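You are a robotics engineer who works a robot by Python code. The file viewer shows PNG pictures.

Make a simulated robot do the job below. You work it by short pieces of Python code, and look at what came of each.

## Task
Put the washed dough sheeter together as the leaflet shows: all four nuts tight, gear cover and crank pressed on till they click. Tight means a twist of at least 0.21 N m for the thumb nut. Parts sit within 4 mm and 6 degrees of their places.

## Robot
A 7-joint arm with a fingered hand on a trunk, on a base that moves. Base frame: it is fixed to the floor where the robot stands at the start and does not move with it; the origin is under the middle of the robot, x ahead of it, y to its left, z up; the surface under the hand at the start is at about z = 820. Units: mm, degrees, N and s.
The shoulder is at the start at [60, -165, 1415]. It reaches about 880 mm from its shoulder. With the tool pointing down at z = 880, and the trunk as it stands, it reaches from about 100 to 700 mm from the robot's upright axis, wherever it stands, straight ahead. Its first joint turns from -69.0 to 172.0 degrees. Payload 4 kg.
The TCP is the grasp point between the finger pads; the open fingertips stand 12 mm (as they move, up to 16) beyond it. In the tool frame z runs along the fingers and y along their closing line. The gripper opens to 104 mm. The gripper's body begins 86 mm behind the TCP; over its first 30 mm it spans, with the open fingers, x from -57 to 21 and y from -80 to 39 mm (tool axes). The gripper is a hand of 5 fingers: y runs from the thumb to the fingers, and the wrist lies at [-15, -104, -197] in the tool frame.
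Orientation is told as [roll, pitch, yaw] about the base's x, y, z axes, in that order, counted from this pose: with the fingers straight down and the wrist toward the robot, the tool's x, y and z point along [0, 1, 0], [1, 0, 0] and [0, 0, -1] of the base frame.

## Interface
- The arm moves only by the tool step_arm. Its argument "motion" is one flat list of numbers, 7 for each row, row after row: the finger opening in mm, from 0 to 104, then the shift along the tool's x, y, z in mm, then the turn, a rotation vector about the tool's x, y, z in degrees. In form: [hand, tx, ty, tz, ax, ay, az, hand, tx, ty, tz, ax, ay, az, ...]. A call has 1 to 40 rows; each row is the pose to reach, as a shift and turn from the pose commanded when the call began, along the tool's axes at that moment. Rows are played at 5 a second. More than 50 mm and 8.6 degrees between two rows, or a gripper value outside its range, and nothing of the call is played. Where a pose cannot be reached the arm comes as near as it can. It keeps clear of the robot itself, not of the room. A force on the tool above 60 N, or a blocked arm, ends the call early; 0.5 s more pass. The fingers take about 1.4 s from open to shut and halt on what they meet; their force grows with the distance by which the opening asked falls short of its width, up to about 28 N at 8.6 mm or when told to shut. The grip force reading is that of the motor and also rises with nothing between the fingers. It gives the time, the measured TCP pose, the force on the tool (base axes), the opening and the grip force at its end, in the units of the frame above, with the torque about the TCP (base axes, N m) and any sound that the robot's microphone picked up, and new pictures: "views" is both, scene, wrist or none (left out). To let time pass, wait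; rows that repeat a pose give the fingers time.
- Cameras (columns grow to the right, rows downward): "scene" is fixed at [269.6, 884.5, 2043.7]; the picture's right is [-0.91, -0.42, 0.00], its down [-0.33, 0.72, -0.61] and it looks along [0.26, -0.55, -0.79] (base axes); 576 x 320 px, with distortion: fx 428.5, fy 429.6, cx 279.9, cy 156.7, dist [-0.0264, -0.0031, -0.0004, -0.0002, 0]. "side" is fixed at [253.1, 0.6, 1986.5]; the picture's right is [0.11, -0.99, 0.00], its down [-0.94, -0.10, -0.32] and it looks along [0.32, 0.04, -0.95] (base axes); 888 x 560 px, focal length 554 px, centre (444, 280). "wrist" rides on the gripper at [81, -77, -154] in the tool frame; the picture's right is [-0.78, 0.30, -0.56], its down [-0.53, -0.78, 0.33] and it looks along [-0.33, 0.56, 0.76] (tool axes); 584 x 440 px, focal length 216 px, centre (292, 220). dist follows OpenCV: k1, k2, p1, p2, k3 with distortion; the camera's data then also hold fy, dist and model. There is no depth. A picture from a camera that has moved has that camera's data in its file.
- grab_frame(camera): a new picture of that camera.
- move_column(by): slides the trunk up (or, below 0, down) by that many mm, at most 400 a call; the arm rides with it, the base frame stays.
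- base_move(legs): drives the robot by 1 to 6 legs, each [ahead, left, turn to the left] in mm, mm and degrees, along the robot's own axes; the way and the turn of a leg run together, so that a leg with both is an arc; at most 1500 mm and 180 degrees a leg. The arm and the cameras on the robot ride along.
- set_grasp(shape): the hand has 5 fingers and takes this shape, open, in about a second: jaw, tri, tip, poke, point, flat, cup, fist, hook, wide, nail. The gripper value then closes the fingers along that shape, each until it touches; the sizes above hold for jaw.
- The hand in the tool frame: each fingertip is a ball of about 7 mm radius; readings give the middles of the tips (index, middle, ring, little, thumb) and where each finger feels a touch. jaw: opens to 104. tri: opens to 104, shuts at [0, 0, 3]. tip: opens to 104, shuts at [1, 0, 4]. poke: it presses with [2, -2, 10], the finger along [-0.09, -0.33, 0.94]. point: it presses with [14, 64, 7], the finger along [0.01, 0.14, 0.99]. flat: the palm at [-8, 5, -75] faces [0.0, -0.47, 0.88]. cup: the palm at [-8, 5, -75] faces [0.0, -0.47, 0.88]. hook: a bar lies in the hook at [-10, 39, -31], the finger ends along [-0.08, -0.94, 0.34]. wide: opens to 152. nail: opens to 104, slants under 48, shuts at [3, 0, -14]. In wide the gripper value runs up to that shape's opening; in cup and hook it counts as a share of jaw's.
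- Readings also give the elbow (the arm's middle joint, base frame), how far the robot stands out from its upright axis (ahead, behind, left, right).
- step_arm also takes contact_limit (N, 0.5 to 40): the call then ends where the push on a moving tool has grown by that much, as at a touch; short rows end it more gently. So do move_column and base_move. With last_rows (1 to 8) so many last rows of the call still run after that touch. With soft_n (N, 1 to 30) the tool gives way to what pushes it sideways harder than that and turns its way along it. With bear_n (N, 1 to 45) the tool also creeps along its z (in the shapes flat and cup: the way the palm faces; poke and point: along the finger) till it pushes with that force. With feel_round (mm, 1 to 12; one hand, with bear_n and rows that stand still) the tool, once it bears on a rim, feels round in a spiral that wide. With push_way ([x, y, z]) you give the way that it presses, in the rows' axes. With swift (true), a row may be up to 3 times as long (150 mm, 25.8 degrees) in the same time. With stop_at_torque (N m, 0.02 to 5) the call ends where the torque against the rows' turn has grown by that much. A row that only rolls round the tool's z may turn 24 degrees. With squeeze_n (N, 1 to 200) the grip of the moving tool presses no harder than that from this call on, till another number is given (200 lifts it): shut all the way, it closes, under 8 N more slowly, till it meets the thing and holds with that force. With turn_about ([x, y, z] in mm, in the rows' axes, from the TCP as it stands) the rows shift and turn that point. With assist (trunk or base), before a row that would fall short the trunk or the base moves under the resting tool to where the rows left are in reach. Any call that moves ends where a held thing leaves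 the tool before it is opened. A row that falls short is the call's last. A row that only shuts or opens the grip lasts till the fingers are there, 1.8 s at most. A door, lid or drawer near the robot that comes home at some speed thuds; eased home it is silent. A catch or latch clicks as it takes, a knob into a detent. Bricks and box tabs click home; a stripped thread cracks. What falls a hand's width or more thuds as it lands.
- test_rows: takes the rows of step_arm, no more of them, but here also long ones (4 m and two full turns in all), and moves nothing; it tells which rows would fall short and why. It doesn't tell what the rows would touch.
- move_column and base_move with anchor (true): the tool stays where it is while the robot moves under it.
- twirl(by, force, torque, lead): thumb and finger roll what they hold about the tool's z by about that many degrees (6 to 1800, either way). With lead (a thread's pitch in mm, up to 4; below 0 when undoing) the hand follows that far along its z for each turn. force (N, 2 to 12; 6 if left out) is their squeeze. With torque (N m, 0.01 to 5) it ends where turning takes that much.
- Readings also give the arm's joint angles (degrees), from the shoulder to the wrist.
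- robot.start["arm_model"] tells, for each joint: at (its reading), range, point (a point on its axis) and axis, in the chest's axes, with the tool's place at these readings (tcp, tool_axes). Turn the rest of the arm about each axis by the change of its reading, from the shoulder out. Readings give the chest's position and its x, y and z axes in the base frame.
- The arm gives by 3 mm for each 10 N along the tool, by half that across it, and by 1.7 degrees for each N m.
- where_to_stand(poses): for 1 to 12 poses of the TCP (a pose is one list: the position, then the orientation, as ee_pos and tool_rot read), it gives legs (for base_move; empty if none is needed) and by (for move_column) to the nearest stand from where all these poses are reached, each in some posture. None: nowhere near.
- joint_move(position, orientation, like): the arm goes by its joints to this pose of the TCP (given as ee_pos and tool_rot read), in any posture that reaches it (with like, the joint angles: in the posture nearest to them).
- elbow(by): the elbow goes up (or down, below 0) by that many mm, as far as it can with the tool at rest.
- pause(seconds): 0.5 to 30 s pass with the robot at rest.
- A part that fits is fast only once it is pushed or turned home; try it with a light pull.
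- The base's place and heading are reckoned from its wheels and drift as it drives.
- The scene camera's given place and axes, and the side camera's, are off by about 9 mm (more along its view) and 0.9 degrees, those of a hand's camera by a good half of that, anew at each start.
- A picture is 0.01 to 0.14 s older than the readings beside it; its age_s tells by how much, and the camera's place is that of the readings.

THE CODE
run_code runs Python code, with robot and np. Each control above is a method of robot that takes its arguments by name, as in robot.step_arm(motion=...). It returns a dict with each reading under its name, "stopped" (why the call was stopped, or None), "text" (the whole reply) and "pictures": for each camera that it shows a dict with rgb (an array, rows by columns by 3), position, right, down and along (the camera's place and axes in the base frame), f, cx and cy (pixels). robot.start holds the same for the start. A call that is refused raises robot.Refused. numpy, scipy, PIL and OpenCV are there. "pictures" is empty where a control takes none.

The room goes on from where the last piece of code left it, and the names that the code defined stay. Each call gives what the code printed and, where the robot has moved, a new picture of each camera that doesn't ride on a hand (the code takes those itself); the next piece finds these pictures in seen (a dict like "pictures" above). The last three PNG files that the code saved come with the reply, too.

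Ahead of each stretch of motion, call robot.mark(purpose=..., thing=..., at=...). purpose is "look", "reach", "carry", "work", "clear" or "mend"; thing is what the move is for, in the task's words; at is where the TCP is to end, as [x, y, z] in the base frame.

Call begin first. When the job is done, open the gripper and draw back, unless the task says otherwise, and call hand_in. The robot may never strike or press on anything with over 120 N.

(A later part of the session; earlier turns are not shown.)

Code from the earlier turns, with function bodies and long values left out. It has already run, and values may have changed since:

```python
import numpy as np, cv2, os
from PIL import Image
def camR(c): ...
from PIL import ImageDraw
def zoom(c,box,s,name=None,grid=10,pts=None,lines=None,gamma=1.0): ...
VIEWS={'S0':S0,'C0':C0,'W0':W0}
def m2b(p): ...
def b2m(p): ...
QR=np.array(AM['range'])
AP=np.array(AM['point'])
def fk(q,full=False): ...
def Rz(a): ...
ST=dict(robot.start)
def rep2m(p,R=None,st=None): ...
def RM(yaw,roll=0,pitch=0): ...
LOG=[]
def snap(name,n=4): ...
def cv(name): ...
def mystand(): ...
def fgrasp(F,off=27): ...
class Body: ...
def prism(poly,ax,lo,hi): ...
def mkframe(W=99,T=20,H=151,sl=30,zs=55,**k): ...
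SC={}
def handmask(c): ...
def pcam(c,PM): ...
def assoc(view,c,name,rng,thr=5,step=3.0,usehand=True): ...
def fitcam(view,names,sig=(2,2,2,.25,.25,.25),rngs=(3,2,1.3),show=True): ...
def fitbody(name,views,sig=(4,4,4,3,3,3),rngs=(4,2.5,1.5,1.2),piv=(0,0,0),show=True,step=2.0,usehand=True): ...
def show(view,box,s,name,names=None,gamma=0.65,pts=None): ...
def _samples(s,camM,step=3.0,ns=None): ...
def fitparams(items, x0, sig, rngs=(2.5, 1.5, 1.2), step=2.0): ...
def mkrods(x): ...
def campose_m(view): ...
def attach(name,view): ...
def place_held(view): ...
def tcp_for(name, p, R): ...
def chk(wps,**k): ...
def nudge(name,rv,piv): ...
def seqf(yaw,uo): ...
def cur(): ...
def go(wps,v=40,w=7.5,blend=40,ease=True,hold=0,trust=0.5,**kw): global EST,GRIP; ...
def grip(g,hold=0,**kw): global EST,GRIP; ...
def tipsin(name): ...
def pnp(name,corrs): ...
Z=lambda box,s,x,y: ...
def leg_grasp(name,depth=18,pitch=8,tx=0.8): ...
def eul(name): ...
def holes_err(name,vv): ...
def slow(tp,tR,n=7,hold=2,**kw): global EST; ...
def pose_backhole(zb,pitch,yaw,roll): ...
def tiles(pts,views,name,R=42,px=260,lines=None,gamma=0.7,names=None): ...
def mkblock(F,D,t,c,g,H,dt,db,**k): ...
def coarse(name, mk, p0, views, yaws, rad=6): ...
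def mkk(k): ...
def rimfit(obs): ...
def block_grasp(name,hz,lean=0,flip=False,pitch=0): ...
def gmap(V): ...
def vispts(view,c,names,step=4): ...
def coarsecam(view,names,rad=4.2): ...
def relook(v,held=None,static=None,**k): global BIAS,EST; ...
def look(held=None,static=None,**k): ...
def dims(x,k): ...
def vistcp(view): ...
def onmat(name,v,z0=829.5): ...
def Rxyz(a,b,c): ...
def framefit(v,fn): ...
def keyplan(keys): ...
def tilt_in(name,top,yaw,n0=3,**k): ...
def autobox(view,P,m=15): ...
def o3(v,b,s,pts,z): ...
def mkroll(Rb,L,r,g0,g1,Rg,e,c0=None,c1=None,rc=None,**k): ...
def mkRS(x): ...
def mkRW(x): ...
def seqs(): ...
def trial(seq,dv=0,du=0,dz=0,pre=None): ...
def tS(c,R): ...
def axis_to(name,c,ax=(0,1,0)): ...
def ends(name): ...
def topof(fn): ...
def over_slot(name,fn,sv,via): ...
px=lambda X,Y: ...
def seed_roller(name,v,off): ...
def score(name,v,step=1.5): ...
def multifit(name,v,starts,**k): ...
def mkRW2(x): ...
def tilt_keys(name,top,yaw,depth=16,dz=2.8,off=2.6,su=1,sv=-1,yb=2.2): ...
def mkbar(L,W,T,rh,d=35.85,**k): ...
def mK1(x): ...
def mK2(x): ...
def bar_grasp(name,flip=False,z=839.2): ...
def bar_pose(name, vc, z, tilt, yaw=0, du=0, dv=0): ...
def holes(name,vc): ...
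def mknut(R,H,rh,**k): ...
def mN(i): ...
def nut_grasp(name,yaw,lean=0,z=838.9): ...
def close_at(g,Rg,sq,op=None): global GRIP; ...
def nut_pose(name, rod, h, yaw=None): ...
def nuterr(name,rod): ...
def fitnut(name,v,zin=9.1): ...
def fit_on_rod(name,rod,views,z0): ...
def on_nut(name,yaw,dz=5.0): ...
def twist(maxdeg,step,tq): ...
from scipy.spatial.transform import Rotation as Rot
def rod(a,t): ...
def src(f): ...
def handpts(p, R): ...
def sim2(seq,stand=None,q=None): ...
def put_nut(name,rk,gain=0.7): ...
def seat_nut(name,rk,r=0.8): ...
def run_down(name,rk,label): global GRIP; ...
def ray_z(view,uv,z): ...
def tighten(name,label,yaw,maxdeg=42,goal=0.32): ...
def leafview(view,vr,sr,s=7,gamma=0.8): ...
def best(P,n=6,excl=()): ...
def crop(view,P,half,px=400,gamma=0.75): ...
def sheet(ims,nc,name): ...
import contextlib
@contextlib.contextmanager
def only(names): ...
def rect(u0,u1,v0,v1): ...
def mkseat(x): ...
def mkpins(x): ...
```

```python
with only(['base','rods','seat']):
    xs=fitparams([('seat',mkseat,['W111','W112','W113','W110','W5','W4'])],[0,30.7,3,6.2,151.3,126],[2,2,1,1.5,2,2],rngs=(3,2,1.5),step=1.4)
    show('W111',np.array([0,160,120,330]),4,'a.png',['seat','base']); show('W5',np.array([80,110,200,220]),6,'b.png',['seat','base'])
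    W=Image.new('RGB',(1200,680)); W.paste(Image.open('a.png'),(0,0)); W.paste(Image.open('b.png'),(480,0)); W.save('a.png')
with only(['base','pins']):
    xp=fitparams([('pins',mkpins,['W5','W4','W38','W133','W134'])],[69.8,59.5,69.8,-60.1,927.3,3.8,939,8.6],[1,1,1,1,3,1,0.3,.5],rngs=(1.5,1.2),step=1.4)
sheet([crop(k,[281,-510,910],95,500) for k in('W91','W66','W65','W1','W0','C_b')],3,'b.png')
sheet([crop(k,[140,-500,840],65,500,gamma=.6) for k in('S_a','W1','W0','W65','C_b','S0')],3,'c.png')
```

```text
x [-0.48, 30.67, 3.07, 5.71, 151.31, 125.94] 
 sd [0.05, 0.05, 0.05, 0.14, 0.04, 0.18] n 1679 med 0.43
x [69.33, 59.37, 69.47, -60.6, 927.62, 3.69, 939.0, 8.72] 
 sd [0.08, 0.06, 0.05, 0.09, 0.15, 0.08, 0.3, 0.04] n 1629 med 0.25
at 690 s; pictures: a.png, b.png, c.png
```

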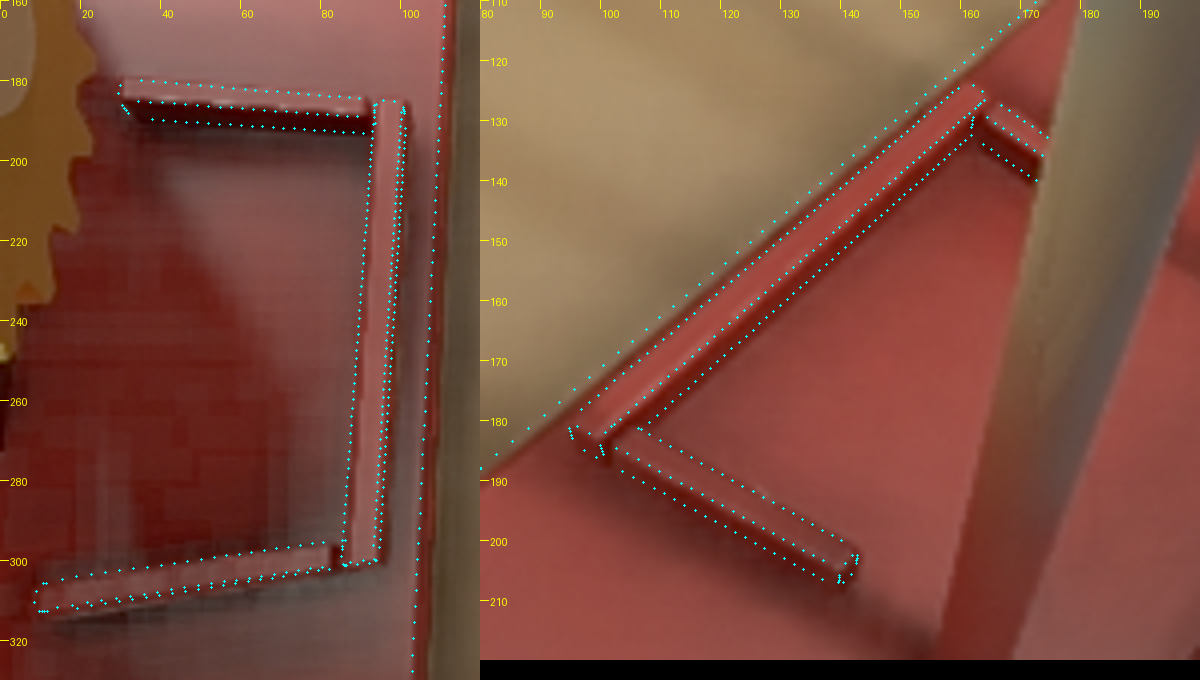

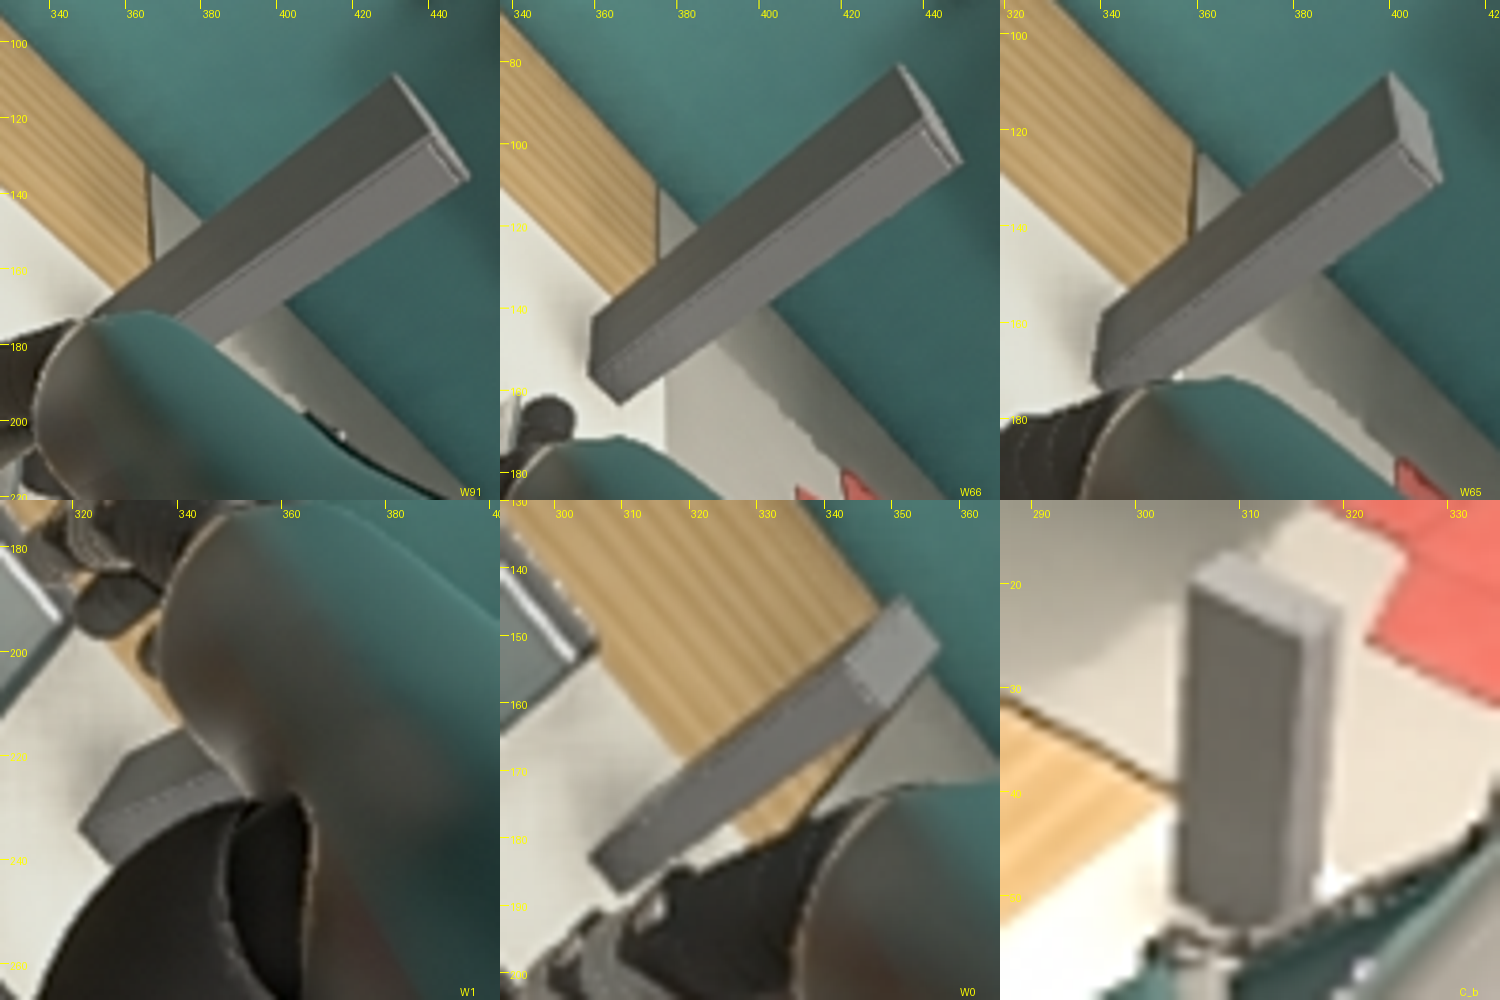

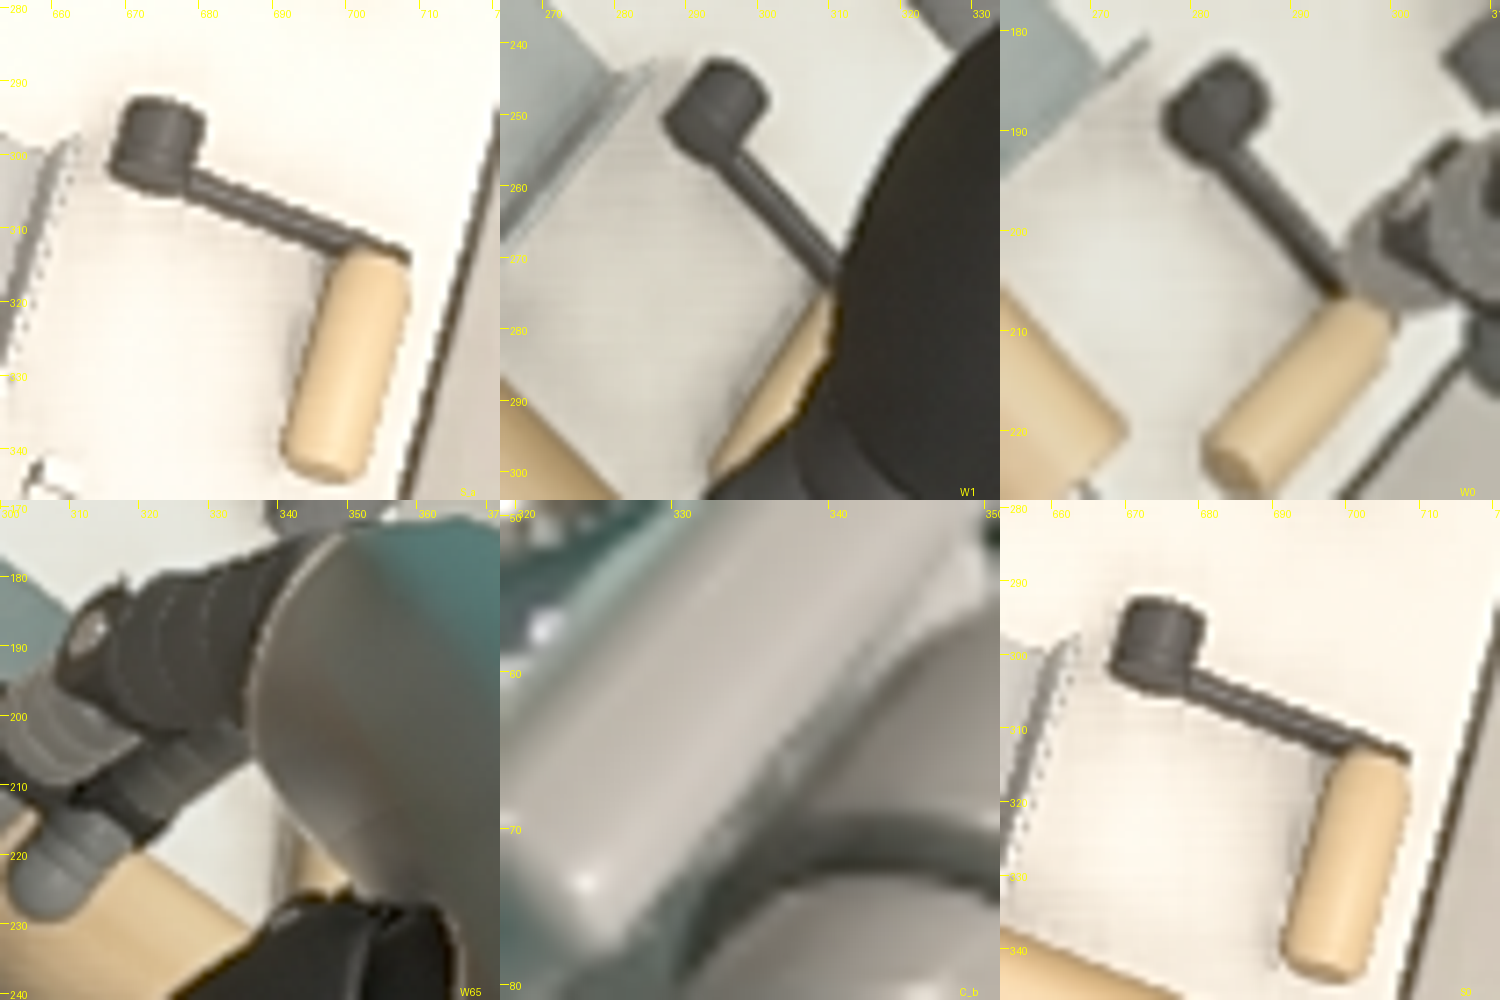

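```python
ZM=828.4
def mkcover(x):
    u,v_,yaw,w,d,h=x
    return Body(segs=prism(rect(-w/2,w/2,-d/2,d/2),2,0,h),boxes=[[[-w/2,-d/2,0],[w/2,d/2,h]]],p=(u,v_,ZM),R=Rz(yaw))
def mkplate(x):
    u,v_,yaw,w,L,t,tf,h,hv,hr,hu=x
    poly=[(-L/2,0),(L/2,0),(L/2,h),(L/2-tf,h),(L/2-tf,t),(-L/2+tf,t),(-L/2+tf,h),(-L/2,h)]
    return Body(segs=prism(poly,0,-w/2,w/2),boxes=[[[-w/2,-L/2,0],[w/2,L/2,t]],[[-w/2,-L/2,0],[w/2,-L/2+tf,h]],[[-w/2,L/2-tf,0],[w/2,L/2,h]]],circs=[((hu,s*hv,t),(0,0,1),hr) for s in(1,-1)],p=(u,v_,ZM),R=Rz(yaw))
def mkcrank(x):
    # local: x = socket direction, origin on the hub's back face, arm along -y
    u,v_,yaw,rh,lh,La,ta,wa,rg,lg=x
    return Body(segs=prism(rect(0,ta,-La-wa/2,-rh),2,-wa/2,wa/2),boxes=[[[0,-La-wa/2,-wa/2],[ta,0,wa/2]]],cyls=[((0,0,0),(lh,0,0),rh),((-lg,-La,0),(0,-La,0),rg)],circs=[((0,0,0),(1,0,0),rh),((lh,0,0),(1,0,0),rh),((0,-La,0),(1,0,0),rg),((-lg,-La,0),(1,0,0),rg)],p=(u,v_,ZM+rh),R=Rz(yaw))
for nm,uv in (('matR corners',[(603.5,195),(729,239),(545,366),(684,426)]),('plate',[(588.5,271),(575.5,304),(660,299),(649,334)]),('crank',[(671,292.5),(681,294.5),(668,302),(677,305),(709,314),(692,341),(702,344)])):
    print(nm,np.round([ray_z('S_a',q,ZM if nm!='crank' else 839) for q in uv],1).tolist())
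show('S_a',np.array([530,180,770,440]),4,'a.png',['base'],gamma=1.6)
```

```text
matR corners [[351.2, -252.5, 828.4], [353.6, -548.3, 828.4], [-78.8, -255.7, 828.4], [-87.2, -555.5, 828.4]]
plate [[157.9, -276.6, 828.4], [74.3, -273.3, 828.4], [155.5, -440.4, 828.4], [70.6, -439.0, 828.4]]
crank [[174.2, -455.8, 839.0], [178.1, -477.0, 839.0], [150.8, -455.3, 839.0], [151.6, -475.0, 839.0], [158.3, -543.6, 839.0], [86.6, -524.2, 839.0], [88.3, -545.2, 839.0]]
at 690 s; pictures: a.png
```

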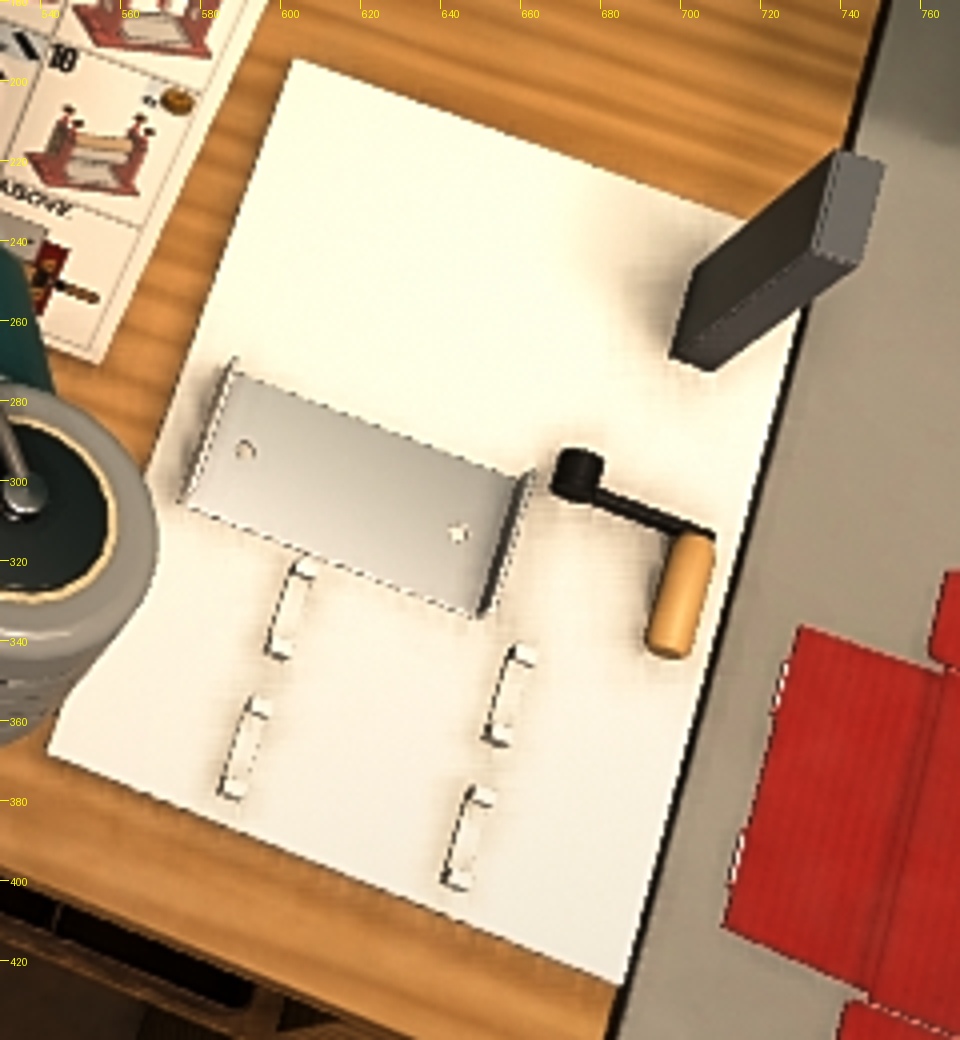

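```python
def mkmatR(x):
    u0,u1,v0,v1,yaw=x; P=[np.array([a,b,ZM]) for a,b in rect(u0,u1,v0,v1)]; c=np.mean(P,0)*[1,1,0]
    return Body(segs=[(P[i]-c,P[(i+1)%4]-c) for i in range(4)],p=c,R=Rz(yaw))
VR_=['S_a','W0','W1','W65','W66','W67','W90','W91','W92']
with only(['matR','CV','FP','CR','leaf']):
    xm=fitparams([('matR',mkmatR,['S_a','W66','W91','W0','W1'])],[-85,352,-552,-250,0],[6,6,6,6,1],rngs=(4,3,2))
    xc=fitparams([('CV',mkcover,['S_a','W0','W65','W66','W67','W91','W92','C_b'])],[281,-510,0,60,24,158],[5,5,4,2,2,4],rngs=(3,2,1.5))
    xf=fitparams([('FP',mkplate,['S_a','W0','W1','W66','W67','W91','W92'])],[112,-356,-0.7,82,168,3,3,22,59.9,4.5,0],[4,4,2,2,2,1,1,2,.3,.5,3],rngs=(3,2,1.5))
    xk=fitparams([('CR',mkcrank,['S_a','W0','W1'])],[152,-465,0,11,21,69,6,12,11,62],[4,4,3,1,2,3,1,2,1,3],rngs=(3,2,1.5),step=1.4)
    show('W66',np.array([190,50,470,230]),5,'a.png',['matR','CV','FP','CR'])
    show('W0',np.array([190,120,380,260]),7,'b.png',['matR','CV','FP','CR'])
    show('S_a',np.array([560,190,770,360]),6,'c.png',['matR','CV','FP','CR'],gamma=1.2)
```

```text
x [-86.06, 351.48, -559.82, -251.45, -0.21] 
 sd [0.13, 0.57, 0.33, 0.19, 0.05] n 439 med 0.21
x [283.17, -510.92, -1.04, 58.34, 25.02, 156.89] 
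 sd [0.32, 0.16, 0.35, 0.68, 0.25, 0.1] n 1465 med 0.26
x [111.48, -356.53, -0.47, 82.13, 169.33, 3.05, 3.01, 22.69, 59.91, 4.03, -0.98] 
 sd [0.25, 0.08, 0.11, 0.38, 0.29, 0.31, 0.15, 0.39, 0.21, 0.23, 0.41] n 1869 med 0.3
x [152.22, -465.71, -0.21, 11.29, 20.62, 67.59, 5.81, 10.31, 12.11, 63.26] 
 sd [0.24, 0.2, 0.33, 0.18, 0.47, 0.36, 0.39, 0.72, 0.15, 0.52] n 1123 med 0.17
at 690 s; pictures: a.png, b.png, c.png
```

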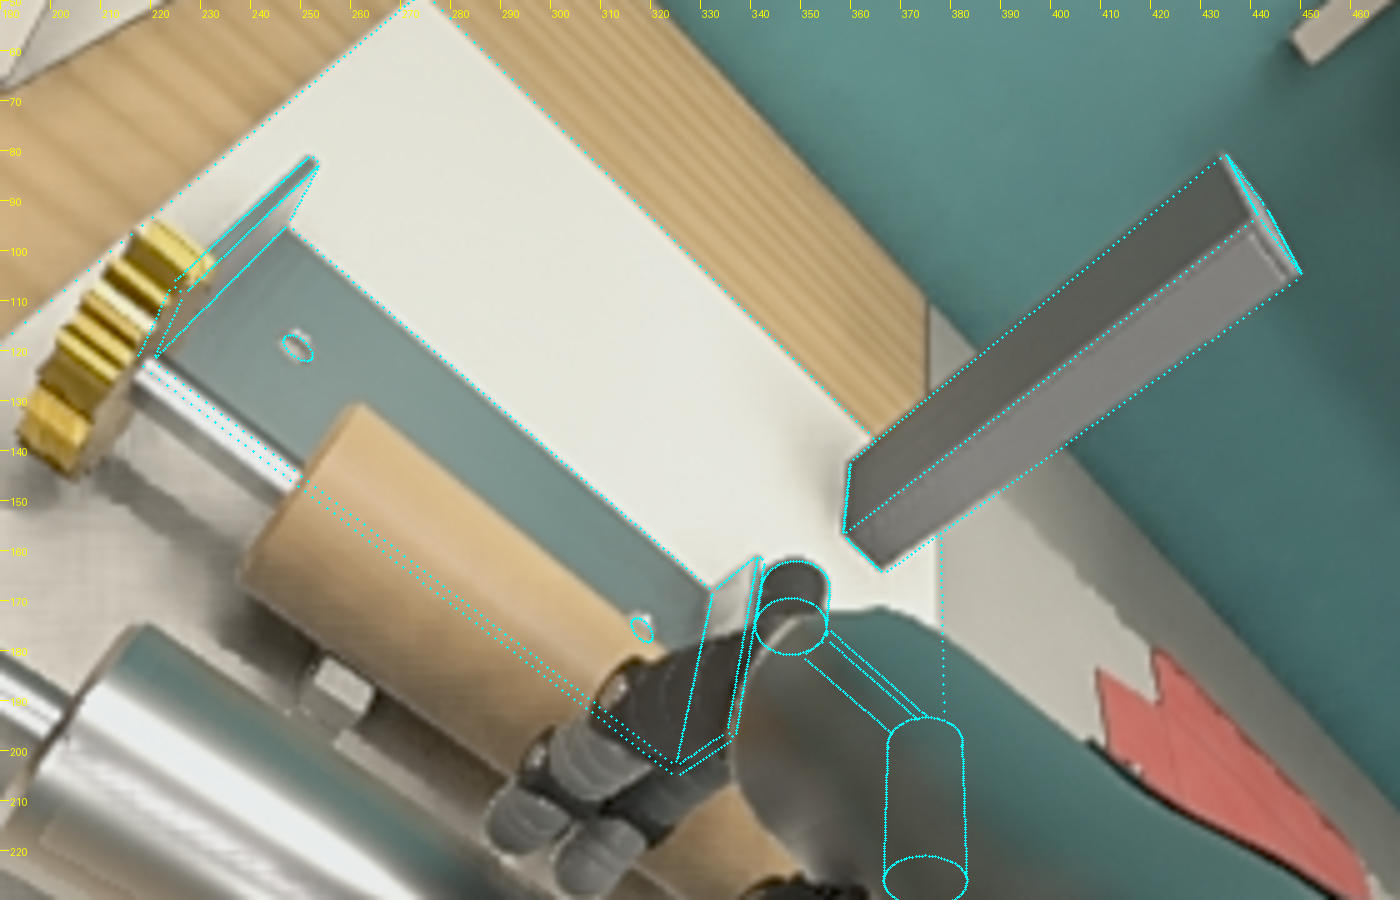

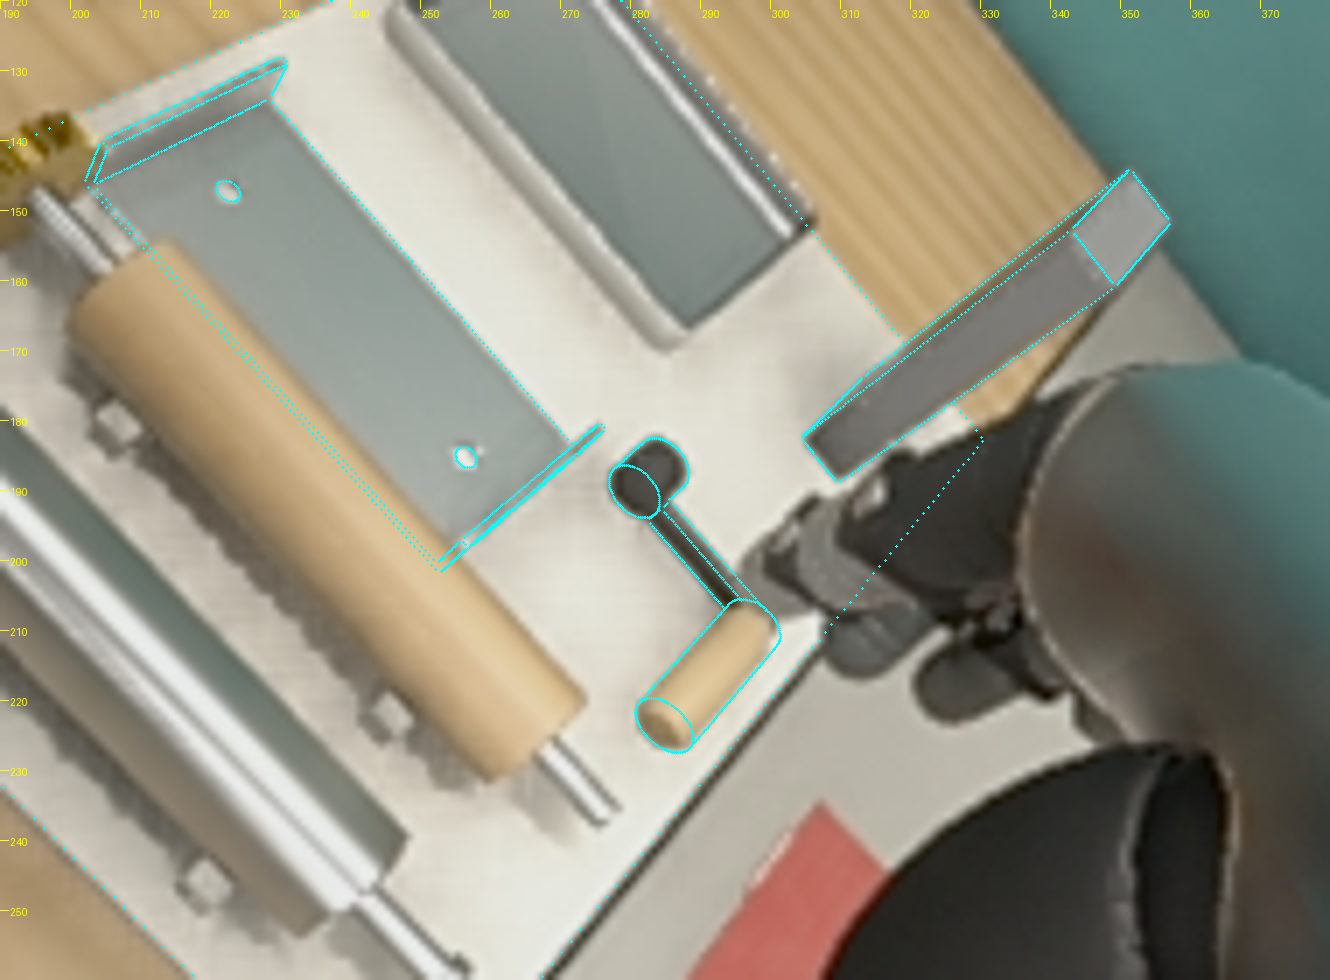

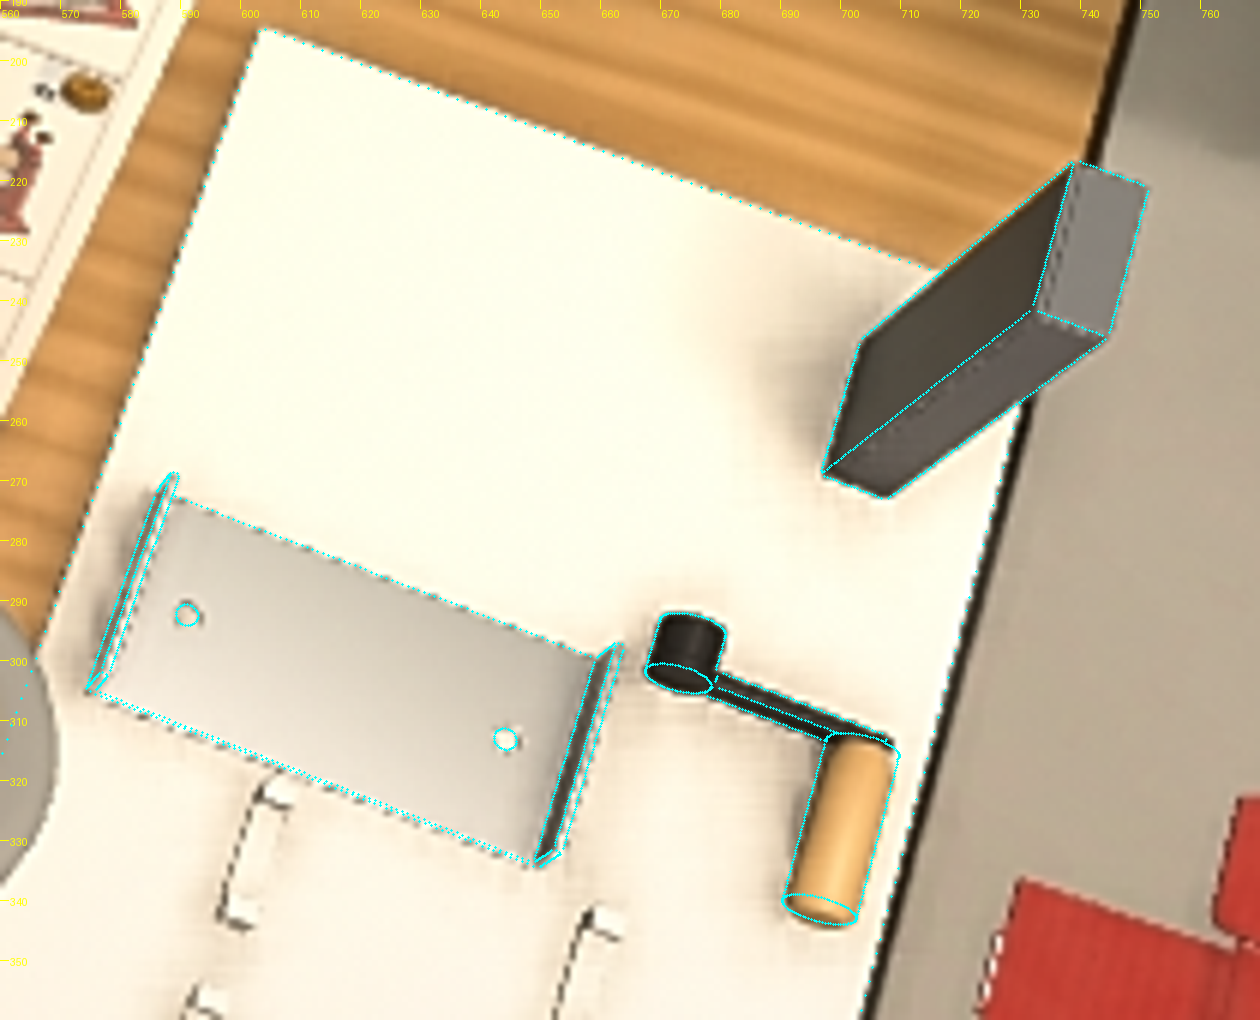

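```python
def L2d(t):
    d={}
    for l in t.split('\n'):
        if ': ' in l: k,x=l.split(': ',1); d[k]=x
    return d
for t in LOG[:22]:
    d=L2d(t); print(d.get('time_s'),d.get('shape'),d.get('ee_pos'),d.get('tool_rot'),'F',d.get('ft_force'),d.get('mean force'),'T',d.get('torque'),d.get('finger_gap'),d.get('grip_force'))
print(SC['tray'].boxes)
print(np.round(AP,0),QR)
```

```text
2.2 jaw [537.3, -365.3, 1103.2] [0.0, 0.1, 0.0] F [-0.1, 0.3, 0.0] None T [0.0, 0.01, 0.01] 103.6 0.1
3.6 jaw [536.9, -364.9, 1028.7] [0.0, 0.0, 0.0] F [0.2, 0.3, -0.4] None T [-0.01, -0.03, 0.0] 103.6 0.1
4.5 wide [537.5, -364.3, 1027.2] [0.0, 0.0, 0.0] F [0.2, -0.6, -0.5] None T [0.01, -0.02, 0.0] 148.7 0.0
7.7 wide [793.8, -377.8, 887.8] [0.1, 0.0, -16.4] F [-0.2, -0.1, 0.4] None T [-0.01, -0.01, 0.01] 140.8 0.0
9.1 wide [797.2, -379.9, 835.6] [0.2, 0.2, -16.9] F [-0.3, -0.7, 0.3] None T [0.02, 0.01, 0.0] 140.8 0.2
10.4 wide [796.7, -381.1, 837.0] [0.1, 0.1, -17.0] F [-0.9, -0.5, 3.5] [-0.19, -0.03, 2.24] T [-0.01, -0.06, 0.06] 121.9 7.3
11.9 wide [794.3, -382.0, 878.8] [0.0, 0.0, -16.3] F [-0.1, 0.2, -2.2] None T [0.02, -0.02, -0.05] 116.4 14.9
16.5 wide [615.8, 38.7, 889.6] [0.0, -0.1, -16.3] F [0.3, 0.7, -1.1] None T [0.02, -0.03, -0.02] 115.7 15.0
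17.7 wide [618.2, 38.9, 851.7] [0.0, 0.1, -16.8] F [0.1, 0.0, -2.0] None T [0.03, 0.0, 0.01] 116.2 14.7
19.1 wide [619.0, 38.3, 848.2] [-0.2, -0.2, -16.7] F [0.6, 0.5, 0.2] None T [-0.01, -0.11, 0.0] 116.9 15.1
21.1 wide [618.7, 37.4, 847.1] [0.0, 0.1, -16.8] F [0.3, 1.2, -0.7] [-0.19, 0.05, -0.02] T [0.02, 0.0, 0.01] 134.0 0.1
23.4 wide [606.6, 38.6, 1075.8] [0.0, 0.3, -6.7] F [1.2, 0.0, -0.3] None T [0.0, -0.01, 0.0] 117.2 0.1
26.3 wide [726.7, 397.0, 1074.5] [0.0, 0.3, -6.7] F [0.1, -0.5, -0.5] None T [0.01, -0.02, 0.02] 118.8 0.1
27.2 tri [726.3, 396.7, 1074.6] [0.0, 0.3, -6.7] F [-0.5, 1.6, 0.6] None T [0.03, 0.02, -0.06] 97.3 0.1
30.6 tri [665.9, 341.8, 965.2] [0.1, -0.3, 8.0] F [0.5, -0.7, -0.9] None T [0.02, 0.0, 0.05] 45.5 0.1
33.0 tri [665.7, 340.5, 965.1] [0.1, -0.2, 7.9] F [-0.3, -1.2, 0.7] [-0.09, -0.16, 0.18] T [-0.03, 0.04, -0.03] 13.4 24.8
34.2 tri [664.6, 341.8, 989.1] [0.0, -0.1, 7.9] F [0.6, -1.0, -5.5] None T [-0.1, -0.02, 0.02] 12.5 24.6
36.2 tri [665.6, 340.4, 967.0] [0.1, -0.1, 8.1] F [-0.7, 0.3, -1.9] None T [-0.01, 0.06, 0.04] 13.3 24.8
37.1 tri [659.6, 340.0, 965.3] [0.0, -0.3, 7.8] F [1.1, -0.9, -0.7] None T [0.01, -0.07, -0.06] 12.0 24.8
39.9 tri [660.0, 339.7, 965.8] [0.1, -0.3, 7.8] F [0.1, -0.5, -0.8] [0.14, -0.22, -0.59] T [0.03, 0.02, 0.0] 50.0 0.1
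43.4 tri [651.0, 402.6, 990.7] [0.1, -0.1, 97.7] F [-0.9, 0.7, 0.4] None T [0.0, 0.0, 0.03] 44.9 0.0
44.8 tri [652.4, 402.7, 969.5] [0.4, 0.5, 97.4] F [-0.2, -0.1, -0.3] None T [0.02, -0.02, 0.03] 44.8 0.1
[array([[-72. , -84. , 835.3],
       [ 48. ,  84. , 855. ]])]
[[  60.  -90.    0.]
 [  60. -160.    0.]
 [  20. -232.  -59.]
 [ -56. -412. -198.]
 [  45. -427. -177.]
 [ 253. -425. -112.]
 [ 286. -425. -156.]] [[ -66.  170.]
 [ -23.  147.]
 [-147.  147.]
 [   2.  144.]
 [-164.  164.]
 [-115.  115.]
 [-172.  172.]]
at 690 s; pictures: none, as the robot has not moved
```

```python
BALL=np.array([0.3,0,3.5])
Rcv=RM(-1,-15,0); gcv=np.array([283.2,-510.9,ZM+156.9-10])-Rcv@BALL; Rcv2=RM(0,-15,0); pcv=np.array([-0.4,137.6,835.3+156.9-10])-Rcv2@BALL
Rfp=RM(89.5,0,-15); gfp=SC['FP'].p+SC['FP'].R@[0,-83.1,13]-Rfp@BALL; pfp=np.array([69.4,-0.6-83.1,927.6+13])-Rfp@BALL
Rcr=RM(-90)@Rot.from_euler('y',15,degrees=True).as_matrix(); print('crank tool z',np.round(Rcr[:,2],2),'cover tool z',np.round(Rcv[:,2],2),'plate tool y',np.round(Rfp[:,1],2))
gcr=SC['CR'].p+[15,0,0]-Rcr@BALL; Rcr2=Rz(90)@Rcr; pcr=np.array([0.3,-140,916])-Rcr2@BALL
def SEQ(p0,R0):
    return [('toCV',[(p0+[60,0,30],RM(70)),(gcv+[0,0,50],Rcv),(gcv,Rcv)]),
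     ('carry',[(gcv+[-20,10,70],Rcv),((130,-330,1110),Rcv),((120,170,1110),Rcv2),(pcv+[0,55,25],Rcv2),(pcv+[0,0,12],Rcv2),(pcv,Rcv2)]),
     ('toFP',[(pcv+[0,5,70],Rcv2),((70,-250,1060),RM(55)),(gfp+[0,-10,60],Rfp),(gfp,Rfp)]),
     ('carry',[(gfp+[0,0,120],Rfp),((100,-250,1050),Rfp),(pfp+[15,0,105],Rfp),(pfp,Rfp)]),
     ('toCR',[(pfp+[10,0,100],Rfp),((110,-330,1040),RM(0)),(gcr+[0,0,60],Rcr),(gcr,Rcr)]),
     ('carry',[(gcr+[0,0,70],Rcr),(pcr+[0,-60,5],Rcr2),(pcr,Rcr2)])]
q0=np.array(ST['joint angles']); s0=mystand()
for st in [(-430,-100),(-430,-20),(-430,-170),(-480,-100)]:
    stand=(st[0],st[1],s0[2],s0[3]); Rs=Rz(stand[2]); p,R=fk(q0); p=Rs@p+[stand[0],stand[1],stand[3]]
    print(st,np.round(p)); sim2([('up',[(p+[0,0,45],Rs@R)])]+SEQ(p+[0,0,45],Rs@R),stand=stand)
```

```text
crank tool z [ 0.26  0.   -0.97] cover tool z [-0.   -0.26 -0.97] plate tool y [0.01 0.97 0.26]
(-430, -100) [ -53. -479. 1013.]
 up     err    0 clear  400 lim  14 leaf arm 402 hand 335 cam 513 [  32  112  -70   98  149  -64 -118] [-289 -560 1443]
 toCV   err    0 clear  236 lim  13 leaf arm 245 hand 245 cam 170 [ 33  61 -30  63  45 -51  10] [-139 -486 1208]
 carry  err    0 clear   93 lim   2 leaf arm 209 hand 137 cam 172 [  64    1  -90   90   30 -110   94] [ -38 -138 1193]
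 toFP   err    3 clear  107 lim   2 leaf arm 217 hand 141 cam 312 [  44   48  -79    7  154  -92 -135] [ -97 -419 1172]
 carry  err    0 clear   65 lim  11 leaf arm 113 hand  84 cam 225 [ 47  59 -73  95 117 -37 -69] [-111 -467 1217]
 toCR   err    0 clear   75 lim  23 leaf arm 120 hand  91 cam 142 [ 37  62 -71  76  32 -73 144] [-137 -484 1207]
 carry  err    0 clear   57 lim  16 leaf arm 159 hand 141 cam 141 [ 31  66 -76 128   5 -60 104] [-161 -503 1213]
(-430, -20) [ -53. -399. 1013.]
 up     err    0 clear  351 lim  14 leaf arm 349 hand 287 cam 465 [  32  112  -70   98  149  -64 -118] [-289 -480 1443]
 toCV   err    0 clear  236 lim  13 leaf arm 245 hand 225 cam 170 [ 40  63 -37  47  60 -43  -6] [-130 -409 1230]
 carry  err    0 clear   93 lim   2 leaf arm 209 hand 137 cam 172 [  67   14  -95  106   34 -110  100] [ -15 -132 1210]
 toFP   err  162 clear  107 lim   0 leaf arm 210 hand 141 cam 312 [  45   48  -78    4  152 -104 -142] [ -94 -339 1176]
 carry  err   73 clear   65 lim   1 leaf arm 113 hand  84 cam 225 [ 39  67 -65  94 127 -43 -82] [-146 -422 1233]
 toCR   err    0 clear   75 lim  30 leaf arm 120 hand  91 cam 142 [ 35  66 -70  68  35 -62 138] [-150 -420 1220]
 carry  err    0 clear   57 lim  17 leaf arm 159 hand 141 cam 141 [ 25  80 -74 127   3 -45 107] [-197 -463 1274]
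(-430, -170) [ -53. -549. 1013.]
 up     err    0 clear  424 lim  14 leaf arm 455 hand 385 cam 561 [  32  112  -70   98  149  -64 -118] [-289 -630 1443]
 toCV   err    0 clear  236 lim  13 leaf arm 245 hand 245 cam 170 [ 32  55 -26  71  34 -59  18] [-134 -536 1183]
 carry  err    0 clear   93 lim   1 leaf arm 209 hand 137 cam 172 [  63  -11  -87   73   26 -107   89] [ -70 -144 1192]
 toFP   err    0 clear  107 lim   3 leaf arm 217 hand 141 cam 312 [  38   59  -70   41  148  -73 -123] [-131 -542 1195]
 carry  err    0 clear   65 lim  17 leaf arm 113 hand  84 cam 225 [ 48  50 -72  94 104 -36 -55] [ -88 -494 1191]
 toCR   err    0 clear   75 lim  21 leaf arm 120 hand  91 cam 142 [ 32  54 -59  79  25 -83 144] [-137 -527 1168]
 carry  err    0 clear   57 lim  16 leaf arm 159 hand 141 cam 141 [ 30  52 -71 125   6 -71  99] [-144 -521 1153]
(-480, -100) [-103. -479. 1013.]
 up     err    0 clear  426 lim  14 leaf arm 434 hand 368 cam 547 [  32  112  -70   98  149  -64 -118] [-339 -560 1443]
 toCV   err    0 clear  236 lim  13 leaf arm 245 hand 245 cam 170 [ 49  53 -39  43  47 -47   0] [-137 -440 1215]
 carry  err    0 clear   93 lim   6 leaf arm 209 hand 137 cam 172 [  57    1  -77   83   17 -108   79] [-106 -145 1159]
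 toFP   err   44 clear  105 lim   2 leaf arm 217 hand 141 cam 312 [  46   47  -53   12  126  -92 -131] [-134 -414 1185]
 carry  err   34 clear   65 lim   0 leaf arm 113 hand  84 cam 225 [ 37  49 -51  84 107 -52 -68] [-163 -433 1166]
 toCR   err    0 clear   75 lim  33 leaf arm 120 hand  91 cam 142 [ 30  50 -44  62  20 -74 128] [-185 -442 1152]
 carry  err    0 clear   57 lim  23 leaf arm 159 hand 141 cam 141 [ 20  61 -55 120  14 -57  88] [-228 -494 1178]
at 690 s; pictures: none, as the robot has not moved
```

```python
def SEQ(p0,R0):
    return [('toCV',[(p0+[60,0,30],RM(70)),(gcv+[0,0,50],Rcv),(gcv,Rcv)]),
     ('carry',[(gcv+[-20,10,60],Rcv),((130,-300,1085),Rcv),((130,130,1085),Rcv2),((70,205,1040),Rcv2),(pcv+[0,50,20],Rcv2),(pcv+[0,0,12],Rcv2),(pcv,Rcv2)]),
     ('toFP',[(pcv+[0,5,65],Rcv2),((70,-200,1050),RM(55)),(gfp+[0,-10,60],Rfp),(gfp,Rfp)]),
     ('carry',[(gfp+[0,0,120],Rfp),((100,-250,1050),Rfp),(pfp+[15,0,105],Rfp),(pfp,Rfp)]),
     ('toCR',[(pfp+[10,0,100],Rfp),((110,-330,1040),RM(0)),(gcr+[0,0,60],Rcr),(gcr,Rcr)]),
     ('carry',[(gcr+[0,0,70],Rcr),(pcr+[0,-60,5],Rcr2),(pcr,Rcr2)])]
for st in [(-425,-170,0),(-425,-170,50),(-440,-140,30),(-460,-150,0)]:
    stand=(st[0],st[1],s0[2],s0[3]+st[2]); Rs=Rz(stand[2]); p,R=fk(q0); p=Rs@p+[stand[0],stand[1],stand[3]]
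    seq=SEQ(p+[0,0,45],Rs@R)
    print(st,np.round(p)); sim2([('up',[(p+[0,0,45],Rs@R)])]+seq,stand=stand)
    pc,Rc_=cur()
    nm=trial(seq[:2],dv=stand[1]-s0[1],du=stand[0]-s0[0],dz=st[2],pre=[(pc+[0,0,45],Rc_)])
    nm=trial([seq[0]]+seq[1:4],dv=stand[1]-s0[1],du=stand[0]-s0[0],dz=st[2],pre=[(pc+[0,0,45],Rc_)])
print(list(enumerate(nm,1)))
```

```text
(-425, -170, 0) [ -48. -549. 1013.]
 up     err    0 clear  421 lim  14 leaf arm 452 hand 382 cam 558 [  32  112  -70   98  149  -64 -118] [-284 -630 1443]
 toCV   err    0 clear  236 lim  13 leaf arm 245 hand 245 cam 170 [ 30  56 -24  73  34 -59  18] [-134 -539 1181]
 carry  err    0 clear   93 lim   0 leaf arm 193 hand 122 cam 172 [  60  -11  -84   74   22 -109   87] [ -72 -144 1180]
 toFP   err    0 clear  108 lim   2 leaf arm 194 hand 120 cam 298 [  35   59  -65   44  146  -73 -122] [-133 -546 1193]
 carry  err    0 clear   65 lim  19 leaf arm 113 hand  84 cam 225 [ 45  50 -69  95 101 -37 -54] [ -89 -496 1183]
 toCR   err    0 clear   75 lim  20 leaf arm 120 hand  91 cam 142 [ 29  54 -54  81  23 -84 143] [-140 -528 1160]
 carry  err    0 clear   57 lim  16 leaf arm 159 hand 141 cam 141 [ 26  52 -68 126   5 -71  97] [-148 -522 1145]
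-437.589891252111 -8.287867739659589 0 every row is in reach
-437.589891252111 -8.287867739659589 0 every row is in reach
(-425, -170, 50) [ -48. -549. 1063.]
 up     err    0 clear  457 lim  14 leaf arm 468 hand 398 cam 575 [  32  112  -70   98  149  -64 -118] [-284 -630 1493]
 toCV   err    0 clear  236 lim  13 leaf arm 245 hand 245 cam 170 [ 31  55 -32  67  34 -51  22] [-131 -533 1226]
 carry  err   12 clear   93 lim   0 leaf arm 193 hand 122 cam 172 [  59  -12  -91   68   25 -102   91] [ -77 -142 1224]
 toFP   err    0 clear  108 lim   8 leaf arm 194 hand 120 cam 298 [  37   47  -68   22  147  -79 -131] [-108 -491 1204]
 carry  err    0 clear   65 lim  18 leaf arm 113 hand  84 cam 225 [ 42  46 -71  88 106 -34 -63] [ -92 -483 1215]
 toCR   err    0 clear   75 lim  24 leaf arm 120 hand  91 cam 142 [ 24  46 -49  71  16 -79 140] [-149 -502 1175]
 carry  err    0 clear   57 lim  23 leaf arm 159 hand 141 cam 141 [ 20  48 -66 118  -1 -65  97] [-170 -514 1170]
-437.589891252111 -8.287867739659589 50 would fall short: row 8 (row 8: joint 2 at its end (1 is at the shoulder); short by 9.0 mm and 0.0 degrees; another posture of the arm reaches the last pose; with assist the robot looks for a place from which the rows are in reach)
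-437.589891252111 -8.287867739659589 50 would fall short: row 8 (row 8: joint 2 at its end (1 is at the shoulder); short by 9.0 mm and 0.0 degrees; another posture of the arm reaches the last pose; with assist the robot looks for a place from which the rows are in reach)
(-440, -140, 30) [ -63. -519. 1043.]
 up     err    0 clear  441 lim  14 leaf arm 448 hand 379 cam 557 [  32  112  -70   98  149  -64 -118] [-299 -600 1473]
 toCV   err    0 clear  236 lim  13 leaf arm 245 hand 245 cam 170 [ 36  56 -34  61  39 -50  15] [-136 -505 1222]
 carry  err    0 clear   93 lim   4 leaf arm 193 hand 122 cam 172 [  49   -7  -74   76    6 -108   78] [-111 -145 1156]
 toFP   err    5 clear  103 lim   1 leaf arm 194 hand 120 cam 298 [  41   43  -50    7  127  -89 -133] [-102 -438 1187]
 carry  err    0 clear   65 lim  11 leaf arm 113 hand  84 cam 225 [ 33  47 -53  89 100 -46 -63] [-133 -463 1175]
 toCR   err    0 clear   75 lim  26 leaf arm 120 hand  91 cam 142 [ 20  45 -35  70  11 -79 131] [-177 -472 1146]
 carry  err    0 clear   57 lim  22 leaf arm 159 hand 141 cam 141 [ 11  51 -52 121   4 -63  88] [-212 -505 1154]
-407.589891252111 -23.28786773965959 30 every row is in reach
-407.589891252111 -23.28786773965959 30 would fall short: row 15 (row 15: joint 4 at its end (1 is at the shoulder); short by 12.0 mm and 0.0 degrees; another posture of the arm reaches the last pose; with assist the robot looks for a place from which the rows are in reach)
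(-460, -150, 0) [ -83. -529. 1013.]
 up     err    0 clear  436 lim  14 leaf arm 457 hand 388 cam 566 [  32  112  -70   98  149  -64 -118] [-319 -610 1443]
 toCV   err    0 clear  236 lim  13 leaf arm 245 hand 245 cam 170 [ 41  54 -33  59  39 -54  12] [-139 -503 1197]
 carry  err    0 clear   93 lim   3 leaf arm 193 hand 122 cam 172 [  54   -8  -75   74   11 -108   77] [-113 -145 1153]
 toFP   err    1 clear  102 lim   2 leaf arm 194 hand 120 cam 298 [  45   43  -49    8  123  -90 -130] [-111 -446 1171]
 carry  err    0 clear   65 lim  21 leaf arm 113 hand  84 cam 225 [ 37  45 -52  88  99 -49 -60] [-139 -464 1152]
 toCR   err    0 clear   75 lim  26 leaf arm 120 hand  91 cam 142 [ 25  47 -39  71  15 -82 130] [-178 -483 1130]
 carry  err    0 clear   57 lim  20 leaf arm 159 hand 141 cam 141 [ 19  51 -54 122   9 -66  87] [-206 -509 1135]
-417.589891252111 -43.28786773965959 0 every row is in reach
-417.589891252111 -43.28786773965959 0 every row is in reach
[(1, 'pre'), (2, 'toCV'), (3, 'toCV'), (4, 'toCV'), (5, 'carry'), (6, 'carry'), (7, 'carry'), (8, 'carry'), (9, 'carry'), (10, 'carry'), (11, 'carry'), (12, 'toFP'), (13, 'toFP'), (14, 'toFP'), (15, 'toFP'), (16, 'carry'), (17, 'carry'), (18, 'carry'), (19, 'carry')]
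at 690 s; pictures: scene, side
```

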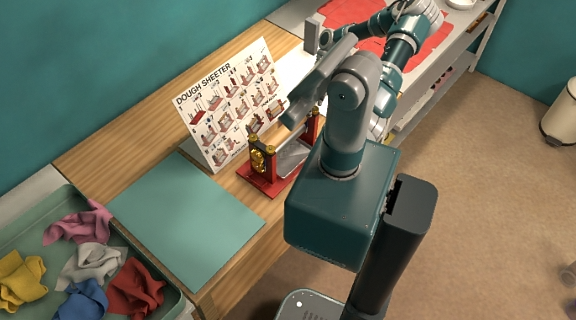

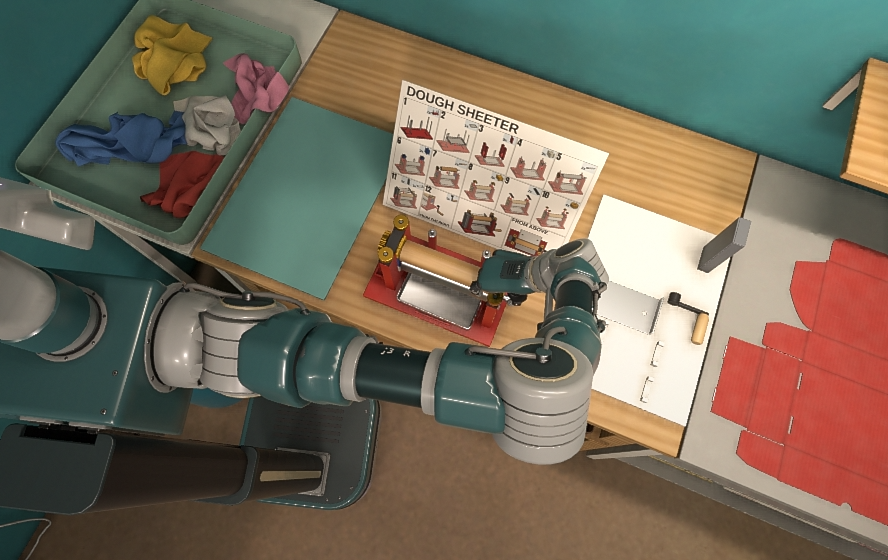

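```python
seen_=[]
for t in LOG:
    d=L2d(t); k=d.get('robot x, y, heading')
    if k:
        x=eval(k); m=np.round(rep2m([x[0],x[1],0])[:2]).tolist()
        if not seen_ or np.hypot(m[0]-seen_[-1][1][0],m[1]-seen_[-1][1][1])>15: seen_.append((d['time_s'],m))
print(seen_)
print(ST['stands out'])
pts=[]
for (u,v_) in [(-415,270),(-430,-160)]:
    for a,b in((240,240),(240,-240),(0,-240),(240,0)):
        pts.append(np.r_[np.array([u,v_,0])+Rz(16.4)@[a,b,0]]+[0,0,250])
pts+=[[-140,v_,825] for v_ in range(-600,400,100)]
snap('S_b')
show('S_b',np.array([150,250,750,560]),2.4,'a.png',['base'],pts=np.array(pts))
```

```text
[('2.2', [-431.0, -99.0]), ('26.3', [-417.0, 276.0])]
[322.0, 240.0, 240.0, 649.0]
at 690 s; pictures: a.png
```

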